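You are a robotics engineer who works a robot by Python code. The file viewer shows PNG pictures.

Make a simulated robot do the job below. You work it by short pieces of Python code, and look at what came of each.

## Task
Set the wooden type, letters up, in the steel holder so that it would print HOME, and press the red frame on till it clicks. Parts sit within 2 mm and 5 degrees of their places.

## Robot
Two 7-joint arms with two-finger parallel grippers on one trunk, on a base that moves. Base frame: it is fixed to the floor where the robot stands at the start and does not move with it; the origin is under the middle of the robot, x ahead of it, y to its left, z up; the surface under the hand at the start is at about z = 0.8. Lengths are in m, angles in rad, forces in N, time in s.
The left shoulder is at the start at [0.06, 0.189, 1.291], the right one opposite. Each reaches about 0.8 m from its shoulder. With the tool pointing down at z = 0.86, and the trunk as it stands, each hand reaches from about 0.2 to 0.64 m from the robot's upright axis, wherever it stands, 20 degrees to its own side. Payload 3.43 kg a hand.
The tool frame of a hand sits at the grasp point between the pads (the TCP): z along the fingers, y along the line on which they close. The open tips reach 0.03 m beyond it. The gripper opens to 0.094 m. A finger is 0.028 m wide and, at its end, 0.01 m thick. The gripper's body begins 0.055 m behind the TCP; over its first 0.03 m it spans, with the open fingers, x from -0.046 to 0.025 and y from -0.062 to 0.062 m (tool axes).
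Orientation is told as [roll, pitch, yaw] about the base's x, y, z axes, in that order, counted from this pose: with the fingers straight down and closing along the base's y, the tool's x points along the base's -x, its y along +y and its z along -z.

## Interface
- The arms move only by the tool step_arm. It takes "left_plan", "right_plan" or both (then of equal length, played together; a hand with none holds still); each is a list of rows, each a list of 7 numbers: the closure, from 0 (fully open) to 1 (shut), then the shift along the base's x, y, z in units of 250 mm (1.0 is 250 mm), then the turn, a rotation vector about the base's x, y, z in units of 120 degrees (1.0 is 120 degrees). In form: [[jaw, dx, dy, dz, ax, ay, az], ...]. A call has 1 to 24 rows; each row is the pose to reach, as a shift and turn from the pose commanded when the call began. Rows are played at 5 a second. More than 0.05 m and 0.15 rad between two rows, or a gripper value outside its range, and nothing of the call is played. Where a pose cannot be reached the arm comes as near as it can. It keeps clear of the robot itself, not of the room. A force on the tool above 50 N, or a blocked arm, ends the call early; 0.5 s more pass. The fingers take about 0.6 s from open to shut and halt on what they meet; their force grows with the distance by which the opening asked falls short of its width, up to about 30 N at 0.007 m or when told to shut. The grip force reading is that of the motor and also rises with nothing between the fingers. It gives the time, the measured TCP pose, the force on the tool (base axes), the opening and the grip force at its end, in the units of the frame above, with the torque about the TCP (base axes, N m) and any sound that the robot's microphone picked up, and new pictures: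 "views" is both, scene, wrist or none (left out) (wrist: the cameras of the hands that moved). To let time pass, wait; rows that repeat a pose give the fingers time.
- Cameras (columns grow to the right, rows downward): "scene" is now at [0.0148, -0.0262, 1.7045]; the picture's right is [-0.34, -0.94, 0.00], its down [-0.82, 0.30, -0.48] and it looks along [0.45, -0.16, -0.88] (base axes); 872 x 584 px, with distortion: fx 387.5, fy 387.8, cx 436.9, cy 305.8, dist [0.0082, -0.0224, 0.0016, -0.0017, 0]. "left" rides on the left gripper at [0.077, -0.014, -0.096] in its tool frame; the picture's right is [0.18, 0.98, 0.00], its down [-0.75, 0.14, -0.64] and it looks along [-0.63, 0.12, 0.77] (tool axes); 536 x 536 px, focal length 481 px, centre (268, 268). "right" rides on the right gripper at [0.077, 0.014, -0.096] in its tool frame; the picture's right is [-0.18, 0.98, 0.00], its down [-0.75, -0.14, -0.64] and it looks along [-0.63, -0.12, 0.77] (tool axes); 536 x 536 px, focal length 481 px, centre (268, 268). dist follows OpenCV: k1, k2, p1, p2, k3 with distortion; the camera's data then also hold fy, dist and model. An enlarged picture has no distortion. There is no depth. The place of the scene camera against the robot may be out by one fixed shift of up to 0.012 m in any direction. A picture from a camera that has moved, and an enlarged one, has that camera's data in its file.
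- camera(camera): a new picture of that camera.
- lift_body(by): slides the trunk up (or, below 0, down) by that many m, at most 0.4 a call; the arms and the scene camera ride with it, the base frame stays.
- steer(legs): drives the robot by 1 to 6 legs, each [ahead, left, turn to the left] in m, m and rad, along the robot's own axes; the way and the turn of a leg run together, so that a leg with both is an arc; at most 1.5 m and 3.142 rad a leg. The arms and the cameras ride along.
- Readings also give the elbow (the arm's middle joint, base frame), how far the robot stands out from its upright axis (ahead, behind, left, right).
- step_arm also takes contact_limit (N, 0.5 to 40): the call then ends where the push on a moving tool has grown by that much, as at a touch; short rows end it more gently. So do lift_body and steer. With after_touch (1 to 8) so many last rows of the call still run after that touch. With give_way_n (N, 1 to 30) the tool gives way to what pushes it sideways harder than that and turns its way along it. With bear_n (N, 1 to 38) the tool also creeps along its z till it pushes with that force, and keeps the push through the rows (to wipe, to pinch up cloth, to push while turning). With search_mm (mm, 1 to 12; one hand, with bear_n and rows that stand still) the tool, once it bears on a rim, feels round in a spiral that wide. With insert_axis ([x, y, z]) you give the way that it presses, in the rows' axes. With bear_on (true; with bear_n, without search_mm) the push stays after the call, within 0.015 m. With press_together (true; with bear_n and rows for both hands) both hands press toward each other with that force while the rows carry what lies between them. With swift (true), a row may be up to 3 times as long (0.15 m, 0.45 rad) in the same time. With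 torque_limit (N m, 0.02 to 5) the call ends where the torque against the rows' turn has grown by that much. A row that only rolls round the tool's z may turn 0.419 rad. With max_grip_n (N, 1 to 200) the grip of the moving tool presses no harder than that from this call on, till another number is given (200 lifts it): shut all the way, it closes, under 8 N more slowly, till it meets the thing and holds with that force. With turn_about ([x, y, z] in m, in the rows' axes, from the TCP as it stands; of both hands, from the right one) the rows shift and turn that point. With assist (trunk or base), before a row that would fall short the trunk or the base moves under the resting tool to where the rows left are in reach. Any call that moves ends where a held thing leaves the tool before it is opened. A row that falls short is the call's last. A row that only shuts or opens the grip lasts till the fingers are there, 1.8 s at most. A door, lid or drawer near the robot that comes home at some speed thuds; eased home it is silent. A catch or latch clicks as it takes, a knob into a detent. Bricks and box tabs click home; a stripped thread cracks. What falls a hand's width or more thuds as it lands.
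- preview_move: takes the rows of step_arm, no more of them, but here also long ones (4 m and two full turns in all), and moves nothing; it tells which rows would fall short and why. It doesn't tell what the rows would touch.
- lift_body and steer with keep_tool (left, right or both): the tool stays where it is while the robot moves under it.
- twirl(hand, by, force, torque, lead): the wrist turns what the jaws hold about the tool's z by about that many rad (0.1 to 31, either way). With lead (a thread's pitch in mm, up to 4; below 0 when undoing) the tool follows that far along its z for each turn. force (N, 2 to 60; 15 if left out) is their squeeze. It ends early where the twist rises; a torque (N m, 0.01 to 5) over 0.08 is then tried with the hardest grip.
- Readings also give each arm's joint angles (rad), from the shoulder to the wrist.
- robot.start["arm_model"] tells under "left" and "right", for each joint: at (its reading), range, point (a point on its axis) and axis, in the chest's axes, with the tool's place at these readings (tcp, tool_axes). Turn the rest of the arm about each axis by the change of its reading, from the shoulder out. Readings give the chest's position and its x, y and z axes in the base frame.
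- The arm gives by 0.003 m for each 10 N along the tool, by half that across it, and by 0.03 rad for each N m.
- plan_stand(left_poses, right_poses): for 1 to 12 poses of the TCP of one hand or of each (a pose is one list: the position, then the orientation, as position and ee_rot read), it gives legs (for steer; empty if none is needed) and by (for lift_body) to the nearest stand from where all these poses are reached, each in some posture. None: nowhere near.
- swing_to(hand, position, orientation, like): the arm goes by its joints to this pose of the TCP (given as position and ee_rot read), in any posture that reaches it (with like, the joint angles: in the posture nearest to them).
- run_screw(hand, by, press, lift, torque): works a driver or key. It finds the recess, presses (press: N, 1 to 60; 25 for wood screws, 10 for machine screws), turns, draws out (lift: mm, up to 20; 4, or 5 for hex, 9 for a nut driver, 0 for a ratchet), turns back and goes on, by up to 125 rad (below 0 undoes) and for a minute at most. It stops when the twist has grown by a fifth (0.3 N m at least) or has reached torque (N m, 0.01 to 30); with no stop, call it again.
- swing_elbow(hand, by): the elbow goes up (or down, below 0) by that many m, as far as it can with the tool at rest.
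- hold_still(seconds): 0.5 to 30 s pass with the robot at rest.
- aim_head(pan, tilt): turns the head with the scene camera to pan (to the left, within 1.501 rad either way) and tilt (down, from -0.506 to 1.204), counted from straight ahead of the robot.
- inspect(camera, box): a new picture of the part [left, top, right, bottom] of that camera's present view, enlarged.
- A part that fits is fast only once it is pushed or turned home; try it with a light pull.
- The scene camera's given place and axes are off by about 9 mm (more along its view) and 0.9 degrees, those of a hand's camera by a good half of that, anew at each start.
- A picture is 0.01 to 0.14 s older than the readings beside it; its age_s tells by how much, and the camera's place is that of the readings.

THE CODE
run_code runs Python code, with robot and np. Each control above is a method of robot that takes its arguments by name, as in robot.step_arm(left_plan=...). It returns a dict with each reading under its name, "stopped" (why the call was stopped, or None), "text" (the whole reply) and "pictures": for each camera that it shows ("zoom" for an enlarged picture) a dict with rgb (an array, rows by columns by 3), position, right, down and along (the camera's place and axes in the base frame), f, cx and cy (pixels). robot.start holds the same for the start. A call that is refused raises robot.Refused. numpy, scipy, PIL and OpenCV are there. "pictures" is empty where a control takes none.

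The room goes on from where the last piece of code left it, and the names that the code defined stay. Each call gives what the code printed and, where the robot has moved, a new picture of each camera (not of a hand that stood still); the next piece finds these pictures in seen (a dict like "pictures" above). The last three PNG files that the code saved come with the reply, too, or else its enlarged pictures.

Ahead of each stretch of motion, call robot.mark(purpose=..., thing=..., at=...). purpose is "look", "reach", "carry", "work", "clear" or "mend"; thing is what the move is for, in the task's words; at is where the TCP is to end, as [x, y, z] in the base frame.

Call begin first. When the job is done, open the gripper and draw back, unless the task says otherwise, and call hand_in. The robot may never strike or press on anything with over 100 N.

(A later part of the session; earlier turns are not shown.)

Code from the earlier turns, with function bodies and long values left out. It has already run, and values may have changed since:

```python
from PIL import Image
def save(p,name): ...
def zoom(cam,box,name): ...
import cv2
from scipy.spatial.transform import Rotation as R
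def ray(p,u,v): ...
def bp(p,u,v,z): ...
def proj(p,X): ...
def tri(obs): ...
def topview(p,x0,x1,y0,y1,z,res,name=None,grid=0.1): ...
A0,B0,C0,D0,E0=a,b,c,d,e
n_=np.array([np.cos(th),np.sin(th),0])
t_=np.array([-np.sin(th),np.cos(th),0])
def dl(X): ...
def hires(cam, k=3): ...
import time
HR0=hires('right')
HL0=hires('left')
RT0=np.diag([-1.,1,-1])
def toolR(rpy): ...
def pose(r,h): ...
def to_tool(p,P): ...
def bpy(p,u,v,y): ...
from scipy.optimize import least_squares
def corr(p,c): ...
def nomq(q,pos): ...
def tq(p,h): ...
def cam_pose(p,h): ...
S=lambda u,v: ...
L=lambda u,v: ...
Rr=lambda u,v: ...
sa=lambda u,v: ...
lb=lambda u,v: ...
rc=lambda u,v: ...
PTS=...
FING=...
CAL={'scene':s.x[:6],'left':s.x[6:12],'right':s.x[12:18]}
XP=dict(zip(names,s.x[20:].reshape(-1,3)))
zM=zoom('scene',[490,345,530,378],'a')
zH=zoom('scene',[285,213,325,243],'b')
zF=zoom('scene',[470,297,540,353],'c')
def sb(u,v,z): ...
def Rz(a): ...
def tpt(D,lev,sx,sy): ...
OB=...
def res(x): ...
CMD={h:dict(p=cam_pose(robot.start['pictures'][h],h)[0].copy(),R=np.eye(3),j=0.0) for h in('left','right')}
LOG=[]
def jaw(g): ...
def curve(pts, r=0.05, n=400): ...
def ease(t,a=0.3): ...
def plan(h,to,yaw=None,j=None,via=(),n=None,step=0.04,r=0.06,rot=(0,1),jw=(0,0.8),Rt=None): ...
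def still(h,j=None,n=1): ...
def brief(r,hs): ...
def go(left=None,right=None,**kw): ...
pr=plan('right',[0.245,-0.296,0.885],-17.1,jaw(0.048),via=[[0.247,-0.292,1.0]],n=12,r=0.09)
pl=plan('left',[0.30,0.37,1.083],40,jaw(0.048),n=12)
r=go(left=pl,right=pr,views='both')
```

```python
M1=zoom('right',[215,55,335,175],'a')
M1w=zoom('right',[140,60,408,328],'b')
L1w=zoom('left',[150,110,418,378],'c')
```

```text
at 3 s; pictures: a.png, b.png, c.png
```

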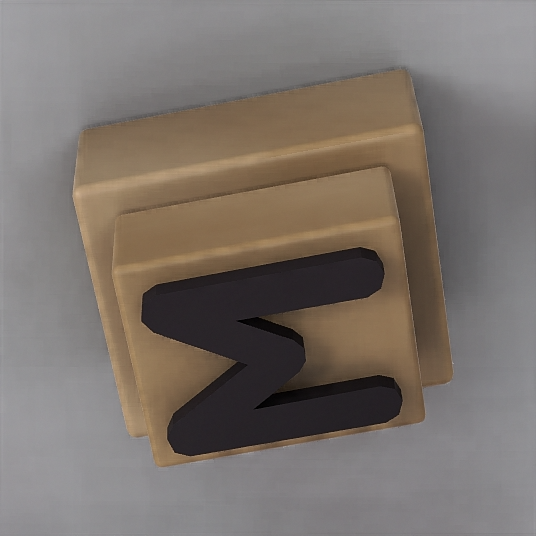

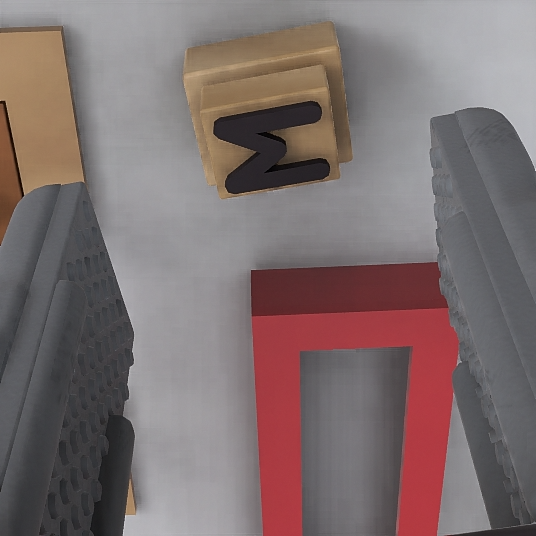

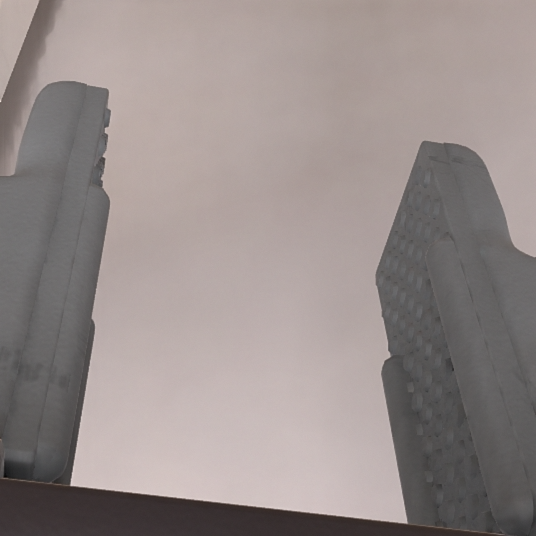

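```python
# general adjustment: parameter blocks with optional priors
PAR={};PRI={};OBS=[]
def par(n,v,mu=None,sd=None):
    PAR[n]=np.array(v,float).copy()
    if sd is not None: PRI[n]=(np.array(v if mu is None else mu,float).copy(),np.array(sd,float)*np.ones(len(v)))
par('scene',CAL['scene'],np.zeros(6),[.009]*3+[.012]*3)
for h in('left','right'): par(h,CAL[h],np.zeros(6),[.005]*3+[.008]*3)
par('fing',[.0133,.0305,.0005],[.0133,.03,.0005],[.001,.001,.001])
par('zt',[.7985],sd=[.01])
par('tD',[.0275,.0215,.0136,.0217,.0167,.0245],sd=.003)
par('fD',[.1134,.0436,.0165,.094,.024],sd=.003)
# holder: plate short, long, thick; rim short, long, height; pocket short, width, pitch
par('hD',[.09,.15,.006,.0365,.1065,.009,.029,.023,.0253],sd=.003)
par('hold',[.4553,.029,np.radians(-23.4)]);par('frame',[.3398,-.3231,np.radians(-25.3)])
par('H',[.8253,.0941,np.radians(-41.3)]);par('M',[.2449,-.2959,np.radians(-107.1)]);par('E',[.597,-.1189,np.radians(6.9)])
def rz(a): c,s=np.cos(a),np.sin(a); return np.array([[c,-s,0],[s,c,0],[0,0,1]])
def place(P,n,loc,dz=0):
    v=P[n]; return np.array([v[0],v[1],P['zt'][0]+dz])+rz(v[2])@loc
def T_(n,lev,sx,sy,inh=False): return lambda P:place(P,n,tpt(P['tD'],lev,sx,sy),P['hD'][2] if inh else 0)
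def fpt(D,lev,sx,sy): return np.array({0:(sx*D[0]/2,sy*D[1]/2,0),1:(sx*D[0]/2,sy*D[1]/2,D[2]),2:(sx*D[3]/2,sy*D[4]/2,D[2])}[lev])
def F_(lev,sx,sy,n='frame'): return lambda P:place(P,n,fpt(P['fD'],lev,sx,sy))
def hpt(D,kind,sx,sy,k=0):
    if kind=='plate': return np.array([sx*D[0]/2,sy*D[1]/2,D[2]])
    if kind=='plate0': return np.array([sx*D[0]/2,sy*D[1]/2,0])
    if kind=='rim': return np.array([sx*D[3]/2,sy*D[4]/2,D[2]+D[5]])
    if kind=='rim0': return np.array([sx*D[3]/2,sy*D[4]/2,D[2]])
    return np.array([sx*D[6]/2,(1.5-k)*D[8]+sy*D[7]/2,D[2]+(D[5] if kind=='poc' else 0)])
def H_(kind,sx,sy,k=0,n='hold'): return lambda P:place(P,n,hpt(P['hD'],kind,sx,sy,k))
def G_(sx,sy,g): return lambda P:np.array([sx*P['fing'][0],sy*(g/2+P['fing'][2]),P['fing'][1]])
def X_(n): return lambda P:P[n]
def ob(cam,p,shot,items,sd=2.):
    # shot: name of the robot pose (own small pose error), or None for points in the tool frame
    if shot is not None and shot not in PAR: par(shot,np.zeros(6),sd=[.0006]*3+[.0012]*3)
    q={k:v for k,v in p.items() if k!='rgb'}
    if shot is None: q=tq(q,cam)
    OBS.append((cam,q,shot,items,sd))
def cq(P,cam,q,shot): return corr(q,P[cam]+(P[shot] if shot else 0))
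def solve(show=()):
    ks=list(PAR); ix=np.cumsum([0]+[len(PAR[k]) for k in ks])
    un=lambda x:{k:x[ix[i]:ix[i+1]] for i,k in enumerate(ks)}
    def res(x):
        P=un(x); r=[]
        for cam,q,shot,items,sd in OBS:
            r.append(((proj(cq(P,cam,q,shot),np.array([f(P) for f,u,v in items]))-np.array([(u,v) for f,u,v in items]))/sd).ravel())
        for k,(mu,sd) in PRI.items(): r.append((P[k]-mu)/sd)
        return np.concatenate(r)
    s=least_squares(res,np.concatenate([PAR[k] for k in ks]),loss='soft_l1',x_scale=.005,max_nfev=25)
    PAR.update({k:v.copy() for k,v in un(s.x).items()})
    for k in CAL: CAL[k]=PAR[k]
    SD=un(np.sqrt(np.diag(np.linalg.pinv(s.jac.T@s.jac))))
    print('cost',s.cost)
    for cam,q,shot,items,sd in OBS:
        e=proj(cq(PAR,cam,q,shot),np.array([f(PAR) for f,u,v in items]))-np.array([(u,v) for f,u,v in items])
        bad=[(items[i][1:],np.round(e[i],1)) for i in range(len(e)) if np.abs(e[i]).max()>2*sd]
        if bad: print(' ',cam,shot,bad)
    for k in show: print(k,PAR[k],'+-',SD[k])
ob('scene',A0,'s0',[(H_('plate',-1,1),99,433),(H_('plate',1,1),163,123),(H_('plate',-1,-1),683,465),(H_('plate',1,-1),721,153),(H_('rim',-1,1),192,327),(H_('rim',-1,-1),604,350),(H_('rim',1,-1),621,221),(H_('poc',1,1,0),230,213),(H_('poc',1,-1,3),603,233),(H_('poc',-1,-1,3),591,335),(H_('rim0',-1,1),201,342),(H_('rim0',-1,-1),609,365),(H_('poc',-1,1,0),212,313),(H_('poc',1,-1,0),317,218),(H_('poc',1,1,1),326,219),(H_('poc',1,-1,1),412,223),(H_('poc',1,1,2),421,224),(H_('poc',1,-1,2),508,228),(H_('poc',1,1,3),517,229),(H_('poc',-1,1,1),309,319),(H_('poc',-1,1,2),405,324),(H_('poc',-1,1,3),503,330)])
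ob('left',B0,'l0',[(H_('rim',-1,1),405,257),(H_('rim',-1,-1),72,55),(H_('rim',1,-1),36,163),(H_('poc',1,1,0),351,330),(H_('poc',1,-1,3),54,160),(H_('poc',-1,-1,3),81,77),(H_('rim0',-1,-1),84,47),(H_('rim0',-1,1),410,247)],1.5)
ob('left',HL0,'l0',[(H_('plate',-1,1),623,264),(H_('plate',1,1),474,517)])
ob('right',C0,'r0',[(H_('rim',-1,1),532,281),(H_('rim',-1,-1),200,201),(H_('rim',1,-1),148,321),(H_('poc',-1,-1,3),208,217),(H_('rim0',-1,-1),191,189)])
ob('right',HR0,'r0',[(H_('plate',-1,-1),1226,106),(H_('plate',1,-1),1110,405),(F_(1,1,1),197,375),(F_(1,1,-1),43,340),(F_(0,1,1),214,352),(F_(2,1,1),162,337),(F_(2,1,-1),76,318)])
for n in ['g_l','g_r','c_l','c_r','pr_n','pr_f','leg','j1','j2','j3','b_fr']:
    par(n,XP[n],sd=[1,1,.002 if XP[n][2]<.1 else .006])
    for cam,p,u,v in PTS[n]: ob(cam,p,cam[0]+'0',[(X_(n),u,v)])
ob('scene',zH,'s0',[(T_('H',*o[:3]),*o[3:]) for o in OB['H'][1]],3)
ob('scene',zM,'s0',[(T_('M',*o[:3]),*o[3:]) for o in OB['M'][1]],3)
ob('right',E0,'r0',[(T_('E',*o[:3]),*o[3:]) for o in OB['E'][1]],2)
ob('scene',D0,'s0',[(T_('E',3,1,1),396,240),(T_('E',3,1,-1),470,212)],3)
ob('scene',zF,'s0',[(F_(1,1,1),339,69),(F_(1,1,-1),514,84),(F_(1,-1,-1),514,503),(F_(1,-1,1),331,487),(F_(2,1,1),378,106),(F_(2,1,-1),474,114),(F_(2,-1,-1),473,462),(F_(2,-1,1),373,454),(F_(0,-1,1),320,514),(F_(0,-1,-1),501,531)])
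for cam,p,u,v,sx,sy,g in FING: ob(cam,p,None,[(G_(sx,sy,g),u,v)],5)
ob('right',M1w,None,[(G_(1,-1,.048),84,182),(G_(-1,-1,.048),134,333),(G_(1,1,.048),430,118)],3)
ob('left',L1w,None,[(G_(1,-1,.048),108,89),(G_(1,1,.048),423,141),(G_(-1,1,.048),376,277)],3)
ob('right',M1,'r1',[(T_('M',*o[:3]),*o[3:]) for o in [(3,1,-1,112,270),(3,-1,-1,397,218),(3,-1,1,425,421),(3,1,1,157,467),(2,1,-1,116,215),(2,-1,-1,389,165),(1,1,-1,72,191),(1,-1,-1,422,128),(1,-1,1,455,382),(1,1,1,130,438),(0,1,-1,80,128),(0,-1,-1,409,66)]],2.5)
ob('right',M1w,'r1',[(F_(1,-1,-1),252,316),(F_(0,-1,-1),251,270),(F_(2,-1,-1),300,352),(F_(2,-1,1),412,346)],1.5)
t0=time.time();solve(['scene','left','right','fing','zt','tD','fD','hD','hold','frame','H','M','E','r0','r1']);print(time.time()-t0)
print(np.degrees(PAR['M'][2]),cam_pose(M1,'right')[0],cam_pose(M1w,'right')[0])
```

```text
cost 25.149944037819836
scene [-0.0151  0.0164 -0.0068 -0.0097  0.0123  0.0039] +- [0.0033 0.0036 0.0023 0.0044 0.0038 0.0028]
left [-0.0028 -0.0011 -0.0102 -0.0033  0.0007  0.0036] +- [0.0007 0.001  0.0017 0.0045 0.004  0.0026]
right [-0.0034  0.0053  0.0037 -0.0027  0.0079  0.0084] +- [0.0005 0.0009 0.0016 0.0036 0.0032 0.0025]
fing [0.0135 0.0302 0.0006] +- [0.0002 0.001  0.0004]
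zt [0.8001] +- [0.0021]
tD [0.0276 0.0216 0.0137 0.0217 0.0166 0.0246] +- [0.0002 0.0002 0.0004 0.0002 0.0002 0.0004]
fD [0.1131 0.0433 0.0174 0.094  0.0237] +- [0.0005 0.0003 0.0006 0.0005 0.0003]
hD [0.0892 0.1495 0.006  0.0363 0.1061 0.0102 0.0286 0.0226 0.0251] +- [0.0006 0.0007 0.0016 0.0004 0.0005 0.0004 0.0003 0.0003 0.0002]
hold [ 0.455   0.0297 -0.4122] +- [0.0017 0.0009 0.003 ]
frame [ 0.338  -0.3209 -0.4469] +- [0.0013 0.0009 0.0042]
H [ 0.8251  0.0933 -0.7249] +- [0.0037 0.0019 0.0193]
M [ 0.2437 -0.294  -1.8792] +- [0.0011 0.0008 0.005 ]
E [ 0.5961 -0.1188  0.1162] +- [0.0022 0.0011 0.0083]
r0 [ 0.0002 -0.0002 -0.0002  0.0004  0.0003  0.0003] +- [0.0006 0.0006 0.0006 0.0012 0.0012 0.0012]
r1 [-0.      0.0002  0.0004 -0.0005 -0.0001 -0.    ] +- [0.0006 0.0006 0.0007 0.0013 0.0012 0.0012]
2.8359522819519043
-107.67144124715529 [ 0.243  -0.2949  0.8854] [ 0.243  -0.2949  0.8854]
at 3 s; pictures: none, as the robot has not moved
```

```python
def act(h):
    for r,c in LOG[::-1]:
        if h in r['pictures']: 
            P=cam_pose(r['pictures'][h],h); return P
off=CMD['right']['p']-act('right')[0]
rows=plan('right',np.array([*PAR['M'][:2],0.8452])+off,-17.5,jaw(0.036),n=5)
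rows+=[[1.0]+rows[-1][1:]]
r=go(right=rows,max_grip_n=25)
M2=zoom('right',[200,110,350,260],'a')
```

```text
t 5.5 stopped: None {}
right cmd [ 0.2457 -0.2951  0.8448] pos [0.2433, -0.2955, 0.8454] rot [  0.    -0.11 -17.42] F [0.4, -0.1, 1.9] T [0.02, -0.03, 0.0] gap 0.0208 grip 23.9
   by camera [ 0.2433 -0.2958  0.8449] [  0.0369   0.0377 -17.3919]
at 6 s; pictures: scene, right, a.png
```

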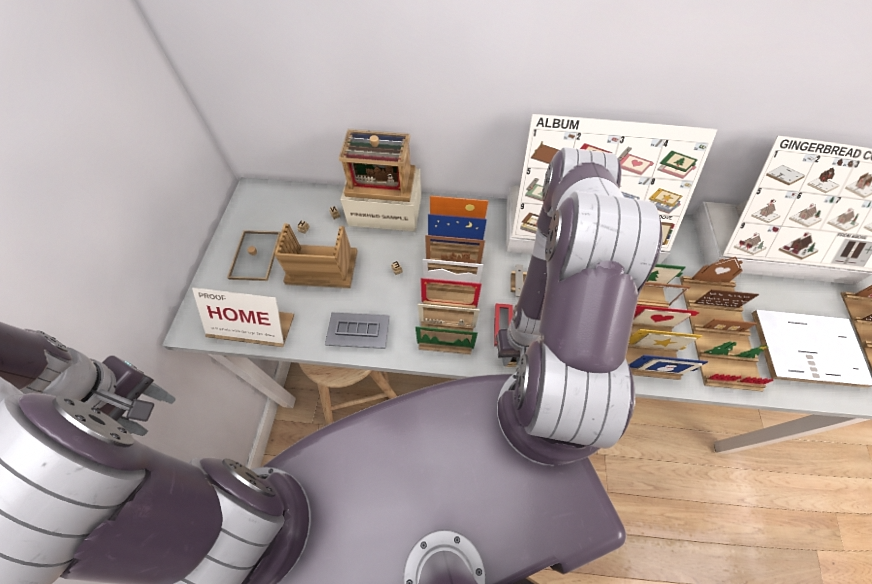

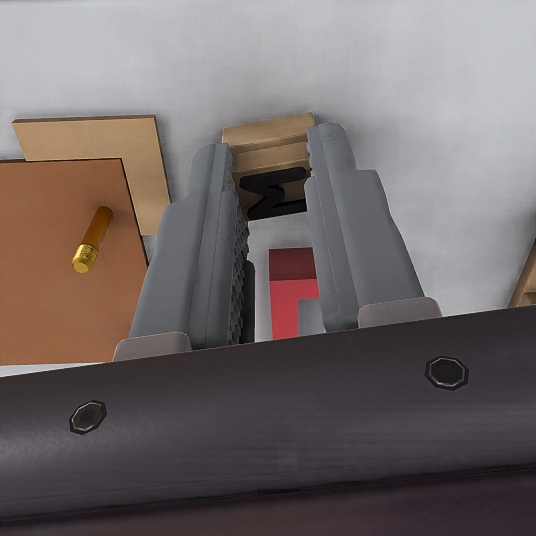

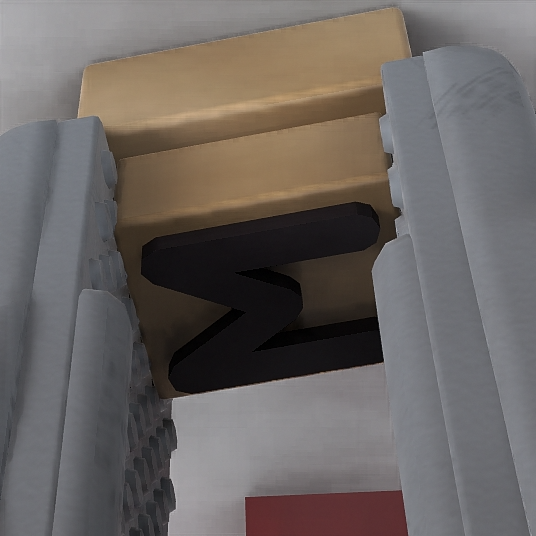

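```python
# held type: pose in the tool frame (x,y,z of the foot's underside, small turns)
RH=np.array([[0,-1,0],[-1,0,0],[0,0,-1.]])  # type X -> -tool y, type Y -> -tool x
def I_(n,lev,sx,sy): return lambda P:P[n][:3]+R.from_rotvec(P[n][3:]).as_matrix()@RH@tpt(P['tD'],lev,sx,sy)
par('Mh',[0,0,.045,0,0,0],sd=[.003,.0004,.003,.01,.02,.01])
ob('right',M2,None,[(I_('Mh',0,1,-1),84,66),(I_('Mh',0,-1,-1),400,6),(I_('Mh',2,1,-1),118,159),(I_('Mh',3,1,-1),115,228),(I_('Mh',3,1,1),160,400)],2.5)
ob('right',M2,None,[(G_(1,-1,.021),97,116),(G_(1,1,.021),383,63)],5)
ob('right',M2,'r2',[(F_(0,-1,-1),245,497)],2)
solve(['right','zt','Mh','hold'])
def slot(k,n='hold'): return place(PAR,n,np.array([0,(1.5-k)*PAR['hD'][8],PAR['hD'][2]]))
T=slot(1); print(T)
robot.mark(purpose='carry',thing='wooden type M',at=[float(T[0]),float(T[1]),0.851])
c=CMD['right']['p']
rows=plan('right',[T[0],T[1],0.882],66.4,via=[[c[0],c[1],0.995],[T[0],T[1],0.995]],r=0.09,rot=(0.12,0.9)); print(len(rows))
pv=robot.preview_move(right_plan=rows)['text'];print(pv)
if 'every row' in pv:
    r=go(right=rows,views='both')
    M3=zoom('right',[130,0,400,270],'a')
```

```text
cost 26.83691691308786
right [-0.0035  0.0056  0.0031 -0.0018  0.0083  0.0091] +- [0.0005 0.0008 0.0013 0.0035 0.003  0.0024]
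zt [0.8002] +- [0.0017]
Mh [ 0.0006 -0.      0.0456  0.0037  0.0108 -0.0002] +- [0.0008 0.0002 0.0016 0.0079 0.0135 0.0072]
hold [ 0.4546  0.0299 -0.4127] +- [0.0016 0.0009 0.003 ]
[0.4596 0.0414 0.8066]
22
every row is in reach
t 11.0 stopped: None {}
right cmd [0.4596 0.0414 0.882 ] pos [0.4576, 0.0408, 0.8813] rot [ 0.17  0.   66.35] F [0.2, 0.0, -0.3] T [0.04, 0.0, 0.01] gap 0.0208 grip 23.1
   by camera [0.4582 0.0415 0.8816] [ 0.2615  0.0066 66.3404]
at 11 s; pictures: scene, right, a.png
```

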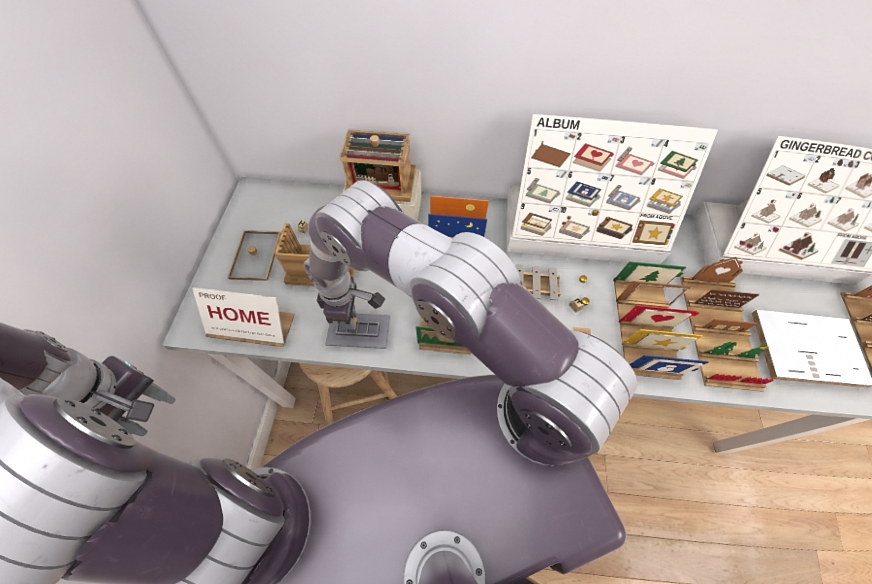

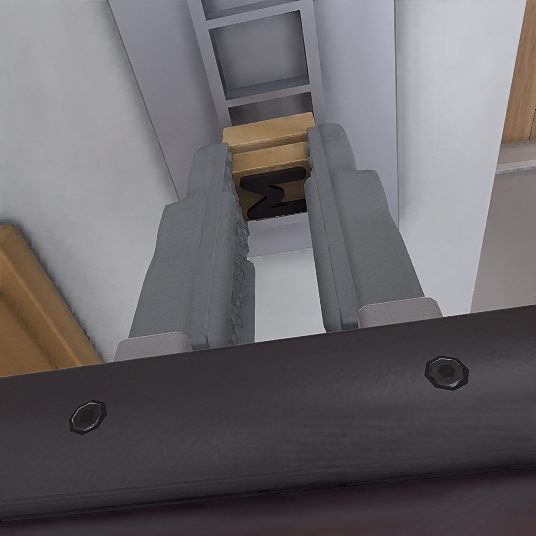

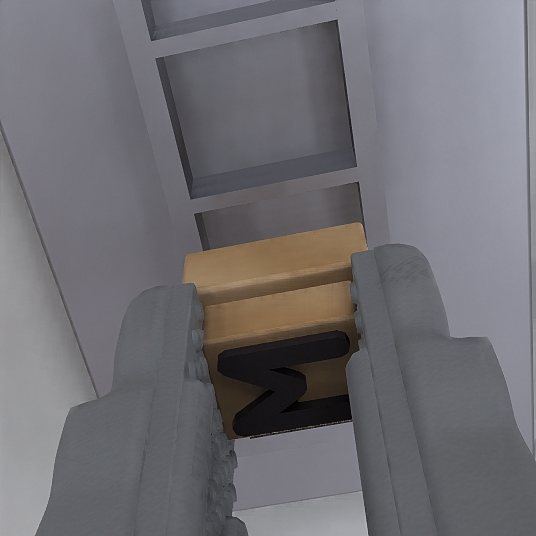

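```python
M3b=zoom('right',[190,0,340,150],'a')
zO=zoom('scene',[555,285,603,321],'b')
zOw=zoom('scene',[500,230,680,350],'c')
```

```text
at 11 s; pictures: a.png, b.png, c.png
```

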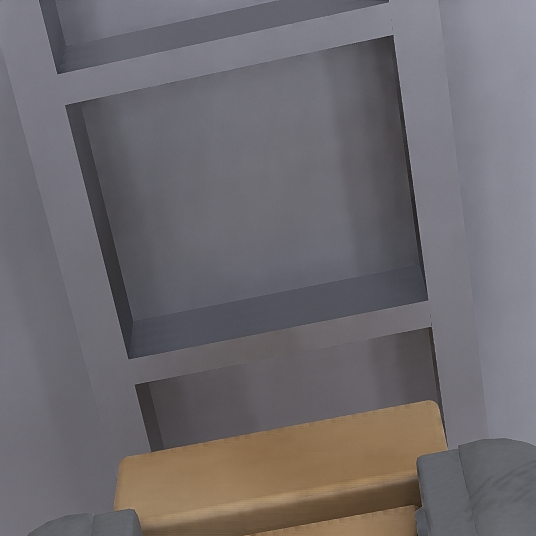

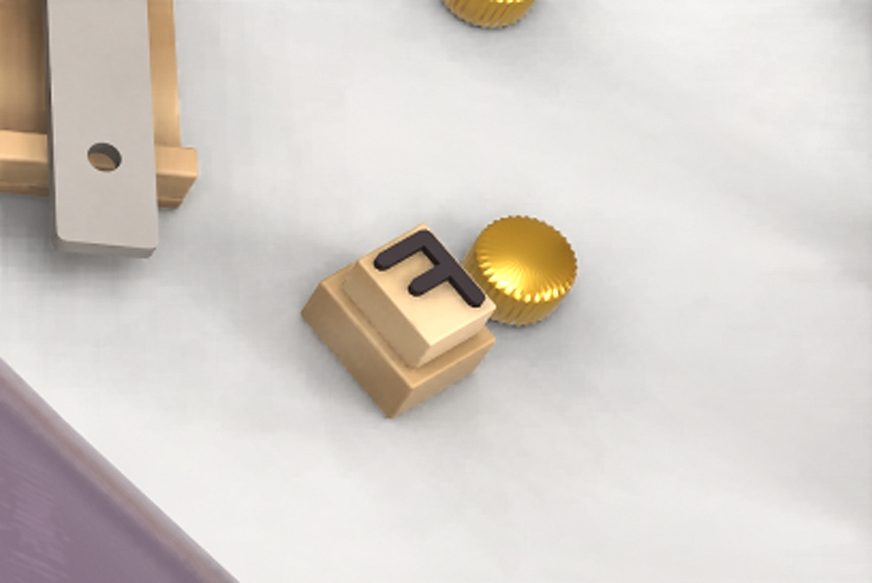

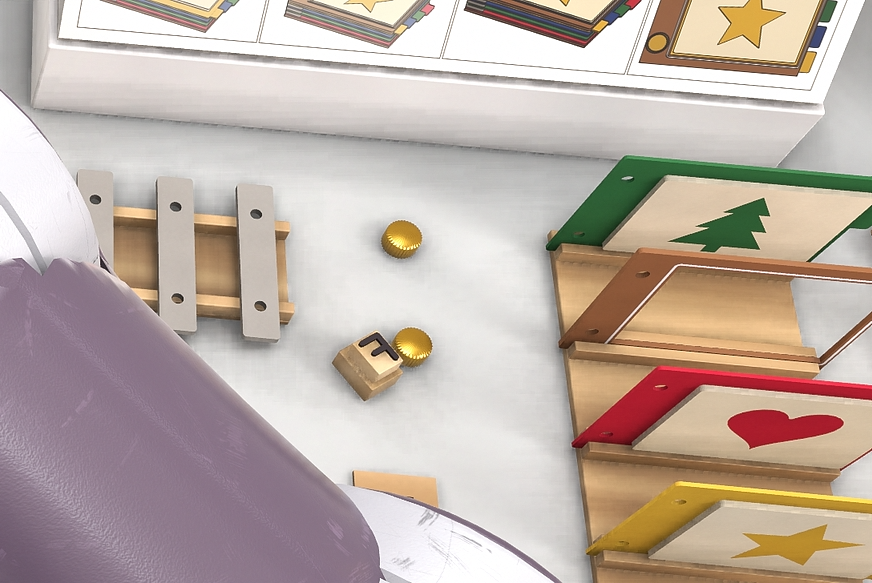

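```python
ob('right',M3b,'r3',[(H_('poc',1,-1,2),65,105),(H_('poc',-1,-1,2),394,35),(H_('poc',-1,1,2),428,300),(H_('poc',1,1,2),128,359),(H_('flo',1,1,2),133,321),(H_('flo',-1,1,2),418,264),(H_('poc',1,1,3),57,74),(H_('poc',-1,1,3),389,2),(H_('flo',1,1,3),66,46),(H_('poc',1,-1,1),135,385),(H_('poc',-1,-1,1),432,326)],1.5)
ob('right',M3b,None,[(I_('Mh',0,1,-1),120,458),(I_('Mh',0,-1,-1),437,399)],2)
solve(['right','fing','zt','tD','hD','Mh','hold','r3','r1'])
def tool_now(h,shot=None):
    p,Rm=act(h); return p,Rm
def held_err(h,n,k,shot,hn='hold',pic=None):
    # foot of the held type against the pocket, by way of the same picture
    q=[o[1] for o in OBS if o[2]==shot][-1]
    cw=cq(PAR,h,q,shot); ct=corr(tq(q,h),PAR[h])
    Mw=np.stack([cw[a] for a in('right','down','along')],1); Mt=np.stack([ct[a] for a in('right','down','along')],1)
    Rm=Mw@Mt.T; foot=cw['position']+Rm@(PAR[n][:3]-ct['position'])
    e=np.degrees(R.from_matrix(Rm@R.from_rotvec(PAR[n][3:]).as_matrix()@RH@rz(PAR[hn][2]).T).as_rotvec())
    d=slot(k,hn)-foot; print('foot',foot,'to go',d,'turn error deg',e); return d,e
d,e=held_err('right','Mh',1,'r3')
def draw(p,cam,shot,polys,name):
    im=np.ascontiguousarray(p['rgb']).astype('uint8').copy(); im=cv2.resize(im,None,fx=2,fy=2,interpolation=cv2.INTER_CUBIC)
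    for fr,pts,col in polys:
        q=cq(PAR,cam,p,shot) if fr=='w' else corr(tq(p,cam),PAR[cam])
        uv=proj(q,np.array(pts))*2
        cv2.polylines(im,[np.round(uv*16).astype('int32')],True,col,1,cv2.LINE_AA,4)
    Image.fromarray(im).save(name)
SQ=[(1,1),(1,-1),(-1,-1),(-1,1)]
def hpolys(n='hold'): return [('w',[H_(kd,a,b,k,n)(PAR) for a,b in SQ],(0,255,0)) for kd,k in[('plate',0),('rim',0),('poc',0),('poc',1),('poc',2),('poc',3)]]
def ipolys(n): return [('t',[I_(n,l,a,b)(PAR) for a,b in SQ],(255,0,0)) for l in range(4)]
draw(M3,'right','r3',hpolys()+ipolys('Mh'),'a.png')
```

```text
cost 29.120804708749894
right [-0.0038  0.0059  0.0028  0.0009  0.0102  0.0082] +- [0.0004 0.0008 0.0012 0.0029 0.0026 0.002 ]
fing [0.0136 0.0304 0.0009] +- [0.0002 0.001  0.0002]
zt [0.8006] +- [0.0016]
tD [0.0277 0.0215 0.0137 0.0217 0.0166 0.0247] +- [0.0002 0.0002 0.0003 0.0002 0.0002 0.0003]
hD [0.0889 0.1492 0.0074 0.0362 0.1059 0.0101 0.0286 0.0225 0.025 ] +- [0.0005 0.0006 0.0013 0.0003 0.0004 0.0003 0.0002 0.0001 0.0001]
Mh [ 0.0011  0.0001  0.045   0.0033  0.0119 -0.0002] +- [0.0007 0.0002 0.0015 0.0073 0.013  0.0062]
hold [ 0.4527  0.0303 -0.4107] +- [0.0008 0.0006 0.0025]
r3 [-0.0004 -0.0001  0.0001  0.0001 -0.0002  0.0001] +- [0.0007 0.0005 0.0006 0.0012 0.0012 0.0012]
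r1 [-0.     -0.0002  0.0003 -0.0002 -0.0001 -0.0001] +- [0.0004 0.0005 0.0006 0.0012 0.0011 0.0012]
foot [0.4578 0.0403 0.8365] to go [-0.0001  0.0014 -0.0285] turn error deg [-0.6064  0.3447 -0.1279]
at 11 s; pictures: a.png
```

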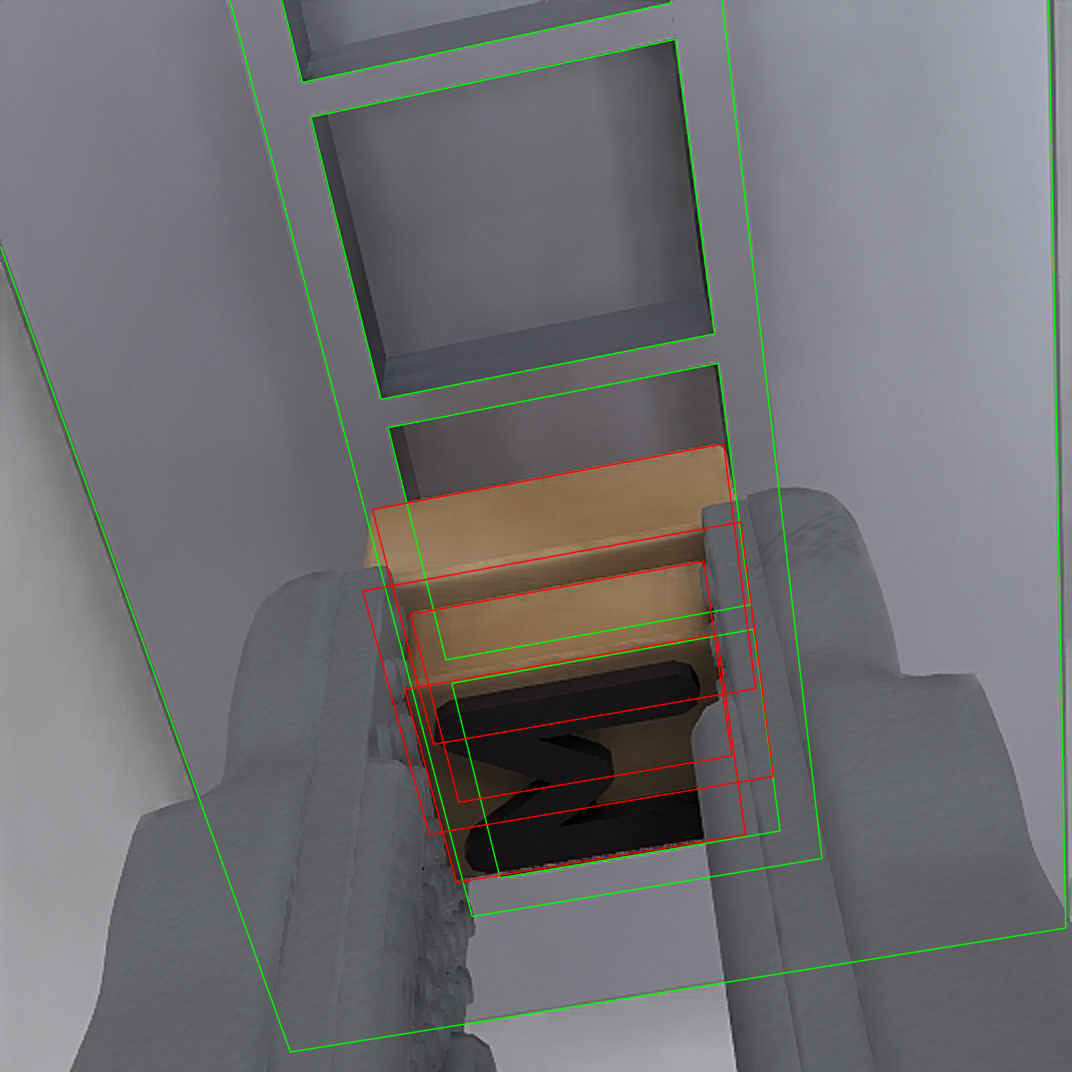

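```python
rows=plan('right',CMD['right']['p']+[d[0],d[1],-0.0158],66.5,n=3)
r=go(right=rows,contact_limit=5)
M4=zoom('right',[190,20,340,170],'a')
par('r4',np.zeros(6),sd=[.0006]*3+[.0012]*3)
draw(M4,'right','r4',hpolys()+ipolys('Mh')[:1],'b.png')
```

```text
t 12.1 stopped: None {}
right cmd [0.4595 0.0428 0.8662] pos [0.4562, 0.0423, 0.864] rot [ 0.17  0.   66.35] F [0.2, 0.2, 0.1] T [-0.01, 0.01, 0.0] gap 0.0208 grip 23.6
   by camera [0.4572 0.0435 0.8673] [ 0.1579  0.1669 66.3184]
at 12 s; pictures: scene, right, a.png, b.png
```

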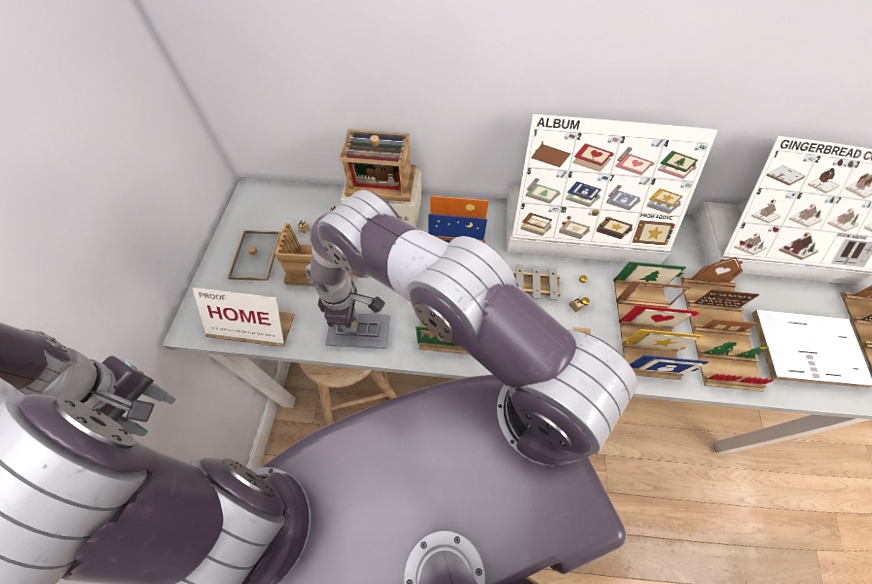

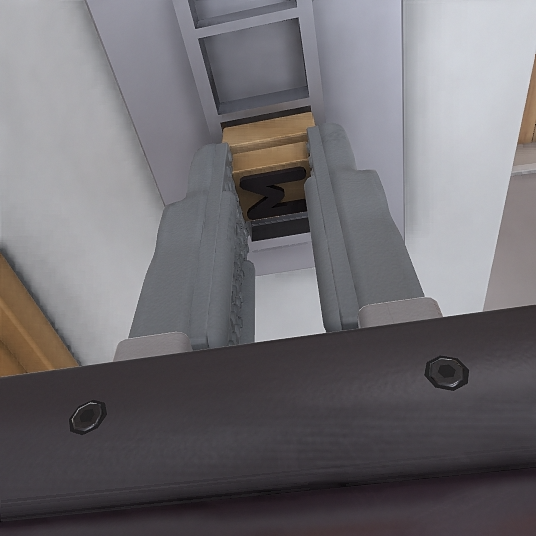

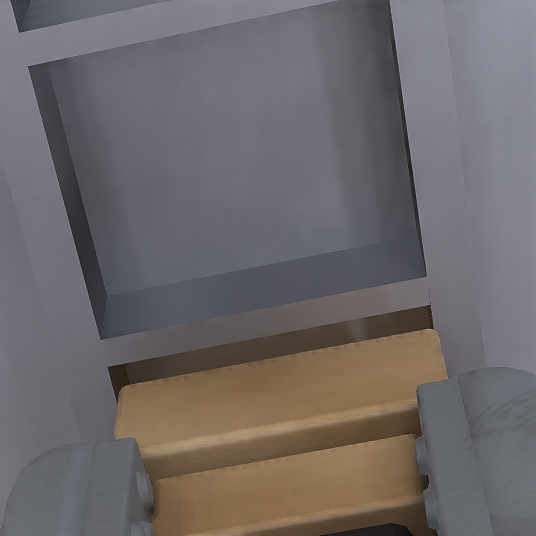

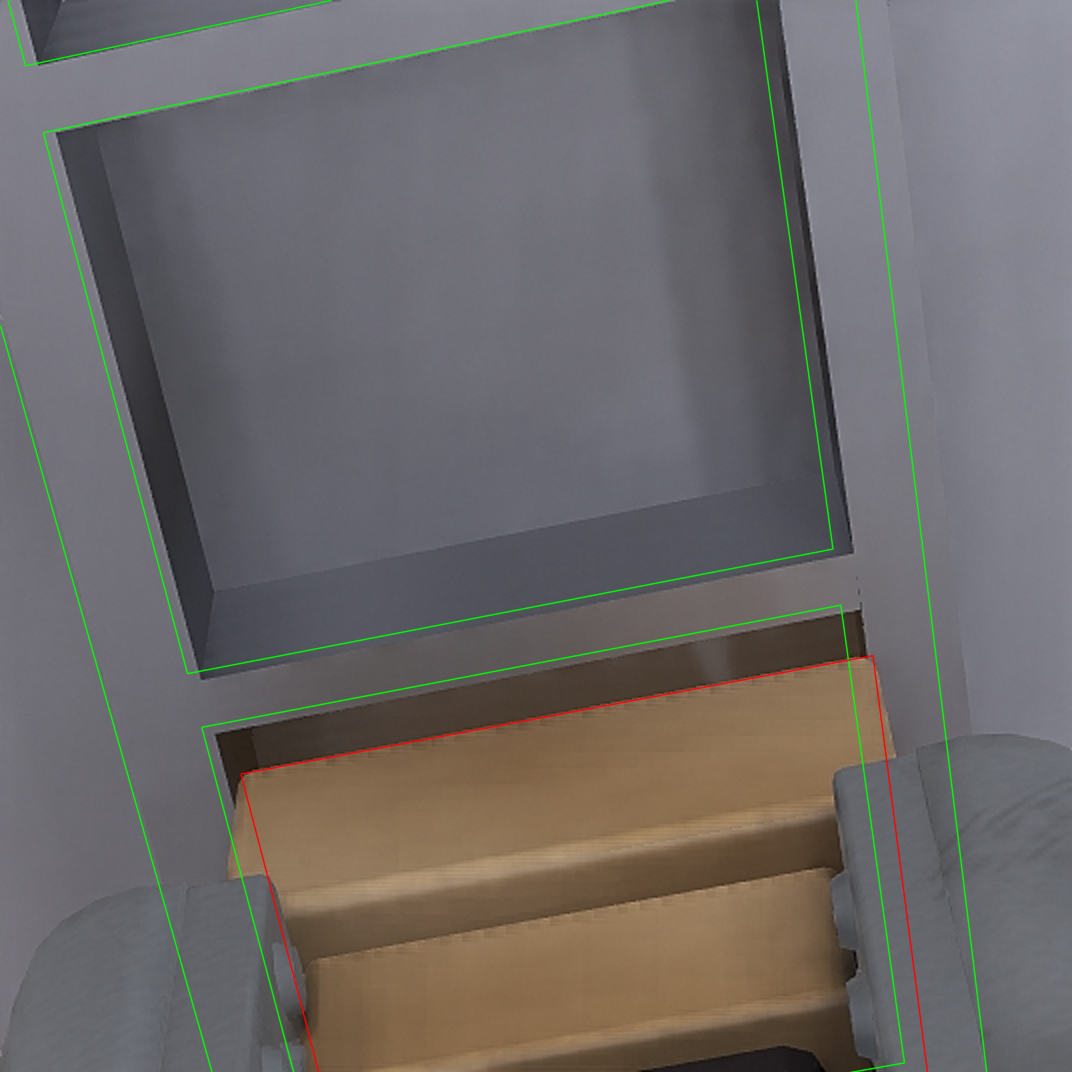

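```python
def shotpar(n): par(n,np.zeros(6),sd=[.0009]*3+[.0015]*3)
for k in('s0','l0','r0','r1','r2','r3','r4'): PRI[k]=(np.zeros(6),np.array([.0009]*3+[.0015]*3))
ob('right',M4,'r4',[(H_('poc',1,-1,2),28,66),(H_('poc',-1,1,2),427,276),(H_('poc',1,1,2),100.5,339.5),(H_('flo',1,1,2),107,296),(H_('poc',1,1,3),19,33),(H_('poc',1,-1,1),107.5,367.5),(H_('poc',-1,-1,1),431,304.5)],1.2)
solve(['right','zt','Mh','hold','r3','r4'])
d,e=held_err('right','Mh',1,'r4')
```

```text
cost 30.191327778311702
right [-0.0038  0.0058  0.0029  0.0003  0.0103  0.0081] +- [0.0005 0.0008 0.0012 0.0032 0.0029 0.0022]
zt [0.8007] +- [0.0017]
Mh [ 0.0011  0.0001  0.045   0.0032  0.0117 -0.0003] +- [0.0007 0.0002 0.0015 0.0074 0.0129 0.0062]
hold [ 0.4524  0.0303 -0.4101] +- [0.0008 0.0007 0.0026]
r3 [-0.0002  0.0001 -0.0004  0.0001  0.      0.0001] +- [0.0007 0.0006 0.0008 0.0014 0.0014 0.0014]
r4 [-0.0005 -0.0005  0.001   0.0001 -0.0002  0.0003] +- [0.0007 0.0006 0.0008 0.0015 0.0015 0.0014]
foot [0.4571 0.0424 0.8212] to go [ 0.0004 -0.0006 -0.0127] turn error deg [-0.7835  0.3151 -0.188 ]
at 12 s; pictures: none, as the robot has not moved
```

```python
def insert(h,d,dyaw=0,extra=0.001,lim=5):
    j=CMD[h]['j']; a=dyaw/120
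    rows=[[j,d[0]/.25,d[1]/.25,z/.25,0,0,a] for z in(-0.001,-0.003,-0.007,(d[2]-extra-0.007)/2,d[2]-extra)]
    return go(**{h:[list(map(float,x)) for x in rows]},contact_limit=lim)
r=insert('right',d,0.15)
M5=zoom('right',[190,40,340,190],'a')
```

```text
planned end [0.4598 0.0422 0.8525]
t 13.4 stopped: stopped in row 4 (right hand): the force on the tool changed by as much as was asked; the commanded pose now lies on the row's line, as far along as the tool got {}
right cmd [0.4589 0.0427 0.8632] pos [0.4579, 0.0421, 0.8623] rot [ 0.34  0.06 66.75] F [0.1, 0.2, -0.5] T [0.0, 0.02, 0.0] gap 0.0208 grip 23.7
   by camera [0.4589 0.0427 0.8632] [ 0.2871  0.0985 66.7708]
at 13 s; pictures: scene, right, a.png
```

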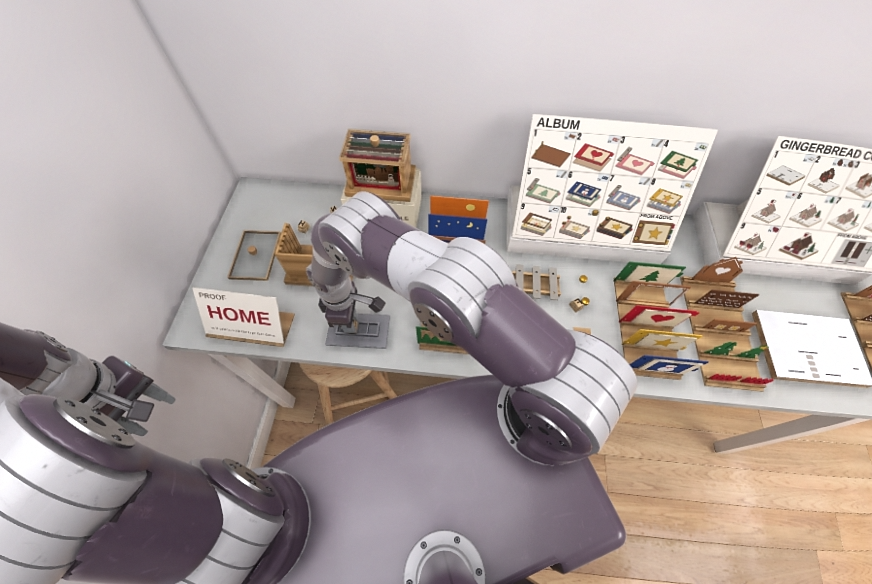

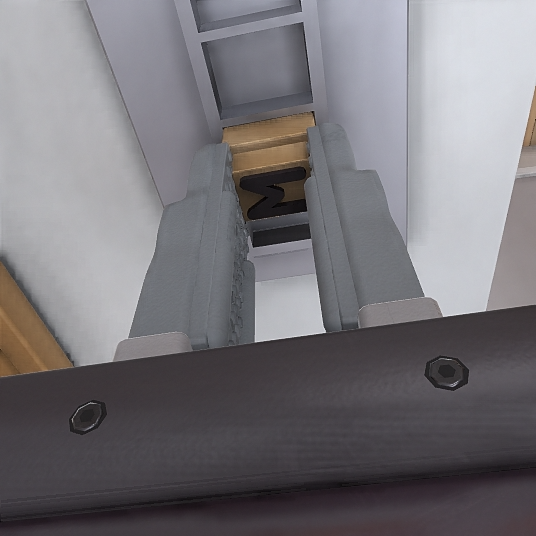

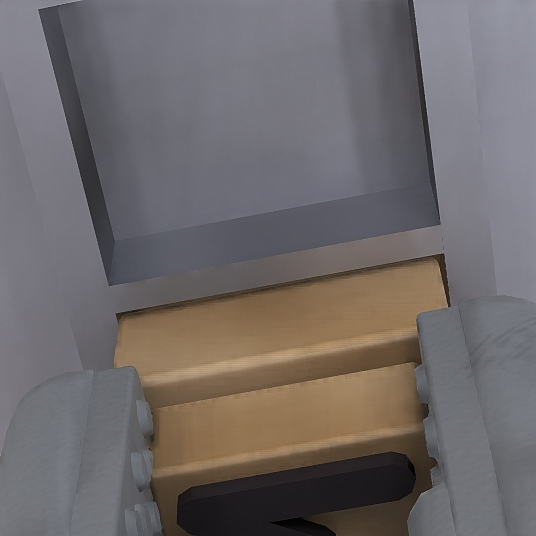

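```python
print(r['text'])
def zoomg(cam,box,name,g=0.6):
    p=zoom(cam,box,name); Image.fromarray((255*(np.asarray(p['rgb'])/255.)**g).astype('uint8')).save(name+'.png'); return p
zoomg('right',[212,108,252,148],'a');zoomg('right',[290,95,330,135],'b');zoomg('right',[235,185,325,275],'c')
shotpar('r5')
ob('right',M5,'r5',[(H_('poc',1,-1,2),39,9),(H_('poc',-1,1,2),440.5,224.5),(H_('poc',1,1,2),109,286),(H_('flo',1,1,2),115,241),(H_('poc',1,-1,1),116,314),(H_('poc',-1,-1,1),444,253)],1.2)
solve(['Mh','hold','r5'])
d,e=held_err('right','Mh',1,'r5'); print(dl(d))
```

```text
time: 13.4
left_position: [0.2982, 0.3701, 1.0816]
left_ee_rot: [-0.003, 0.004, 0.697]
left_contact_force: [0.3, 0.7, -0.4]
left_torque: [-0.01, 0.01, 0.0]
left_finger_gap: 0.0481
left_grip_force: 0.1
left_joint angles: [0.654, 0.297, 0.442, 2.086, 0.003, 0.318, 0.042]
left_elbow: [0.1999, 0.2992, 1.5336]
right_position: [0.4579, 0.0421, 0.8623]
right_ee_rot: [0.006, 0.001, 1.165]
right_contact_force: [0.1, 0.2, -0.5]
right_torque: [0.0, 0.02, 0.0]
right_finger_gap: 0.0208
right_grip_force: 23.7
right_joint angles: [-0.524, 1.3, 0.258, 1.147, 0.009, 0.44, -0.649]
right_elbow: [0.3313, -0.0336, 1.2973]
right joints allow a turn about the tool's z of: [3.665, -2.269]
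trunk travel left (down, up): [-0.861, 0.129]
robot x, y, heading: [0.0029, -0.0007, -0.002]
stands out: [0.512, 0.246, 0.424, 0.277]
chest position: [0.0022, 0.0023, 1.2884]
chest axes: [[1.0, 0.0, -0.0017], [0.0, 1.0, -0.0013], [0.0017, 0.0013, 1.0]]
head pan, tilt: [-0.347, 1.068]
stopped in row 4 (right hand): the force on the tool changed by as much as was asked; the commanded pose now lies on the row's line, as far along as the tool got
cost 30.901643879773083
Mh [ 0.0011  0.0001  0.045   0.003   0.0115 -0.0001] +- [0.0007 0.0002 0.0015 0.0073 0.0129 0.0062]
hold [ 0.4526  0.0304 -0.4103] +- [0.0007 0.0006 0.0025]
r5 [ 0.0003 -0.0003 -0.0001  0.0003  0.0002  0.    ] +- [0.0006 0.0005 0.0006 0.0015 0.0015 0.0014]
foot [0.4577 0.0416 0.818 ] to go [-0.0001  0.0002 -0.0095] turn error deg [-0.6569  0.4281  0.2957]
[-0.0002  0.0002 -0.0095]
at 13 s; pictures: a.png, b.png, c.png
```

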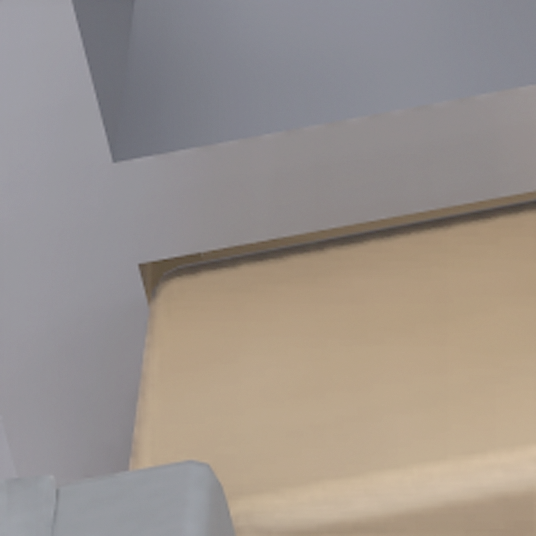

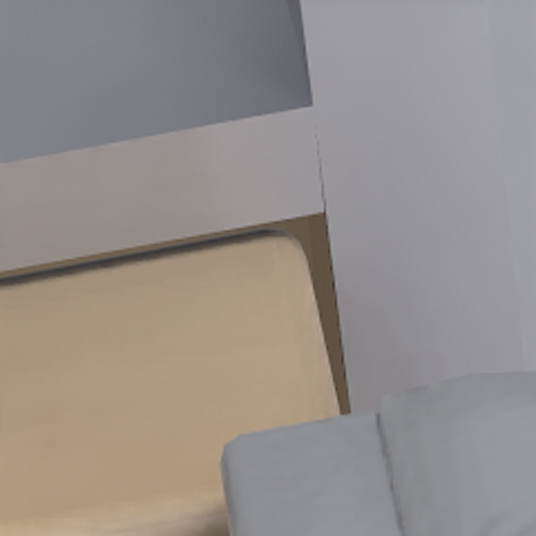

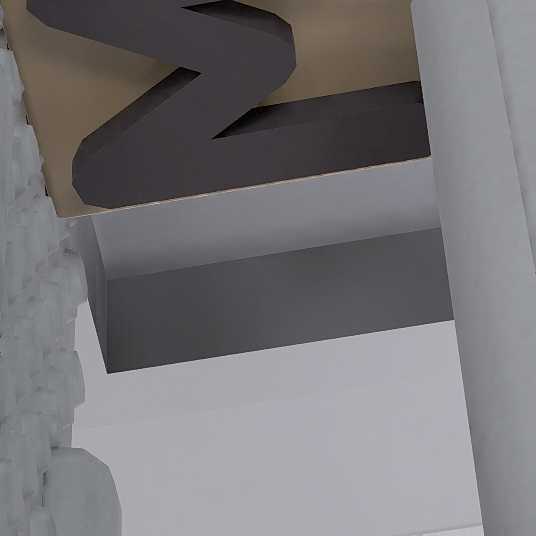

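```python
def insert2(h,d,dyaw=0,extra=0.001,lim=6):
    j=CMD[h]['j']; a=dyaw/120
    rows=[[j,d[0]/.25,d[1]/.25,z/.25,0,0,a] for z in(0,-0.001,-0.003,(d[2]-extra-0.003)/2,d[2]-extra)]
    return go(**{h:[list(map(float,x)) for x in rows]},contact_limit=lim)
r=insert2('right',-0.00032*n_+0.00015*t_+[0,0,-0.0102],-0.25)
M6=zoom('right',[190,40,340,190],'a')
```

```text
planned end [0.4587 0.0429 0.852 ]
t 15.1 stopped: stopped in row 5 (right hand): the force on the tool changed by as much as was asked; the commanded pose now lies on the row's line, as far along as the tool got {}
right cmd [0.4584 0.0435 0.8548] pos [0.4565, 0.0431, 0.8541] rot [-0.06  0.23 66.41] F [0.5, -0.4, -0.6] T [0.03, 0.03, 0.01] gap 0.0208 grip 24.0
   by camera [0.4584 0.0435 0.8548] [-0.1808  0.2686 66.4242]
at 15 s; pictures: scene, right, a.png
```

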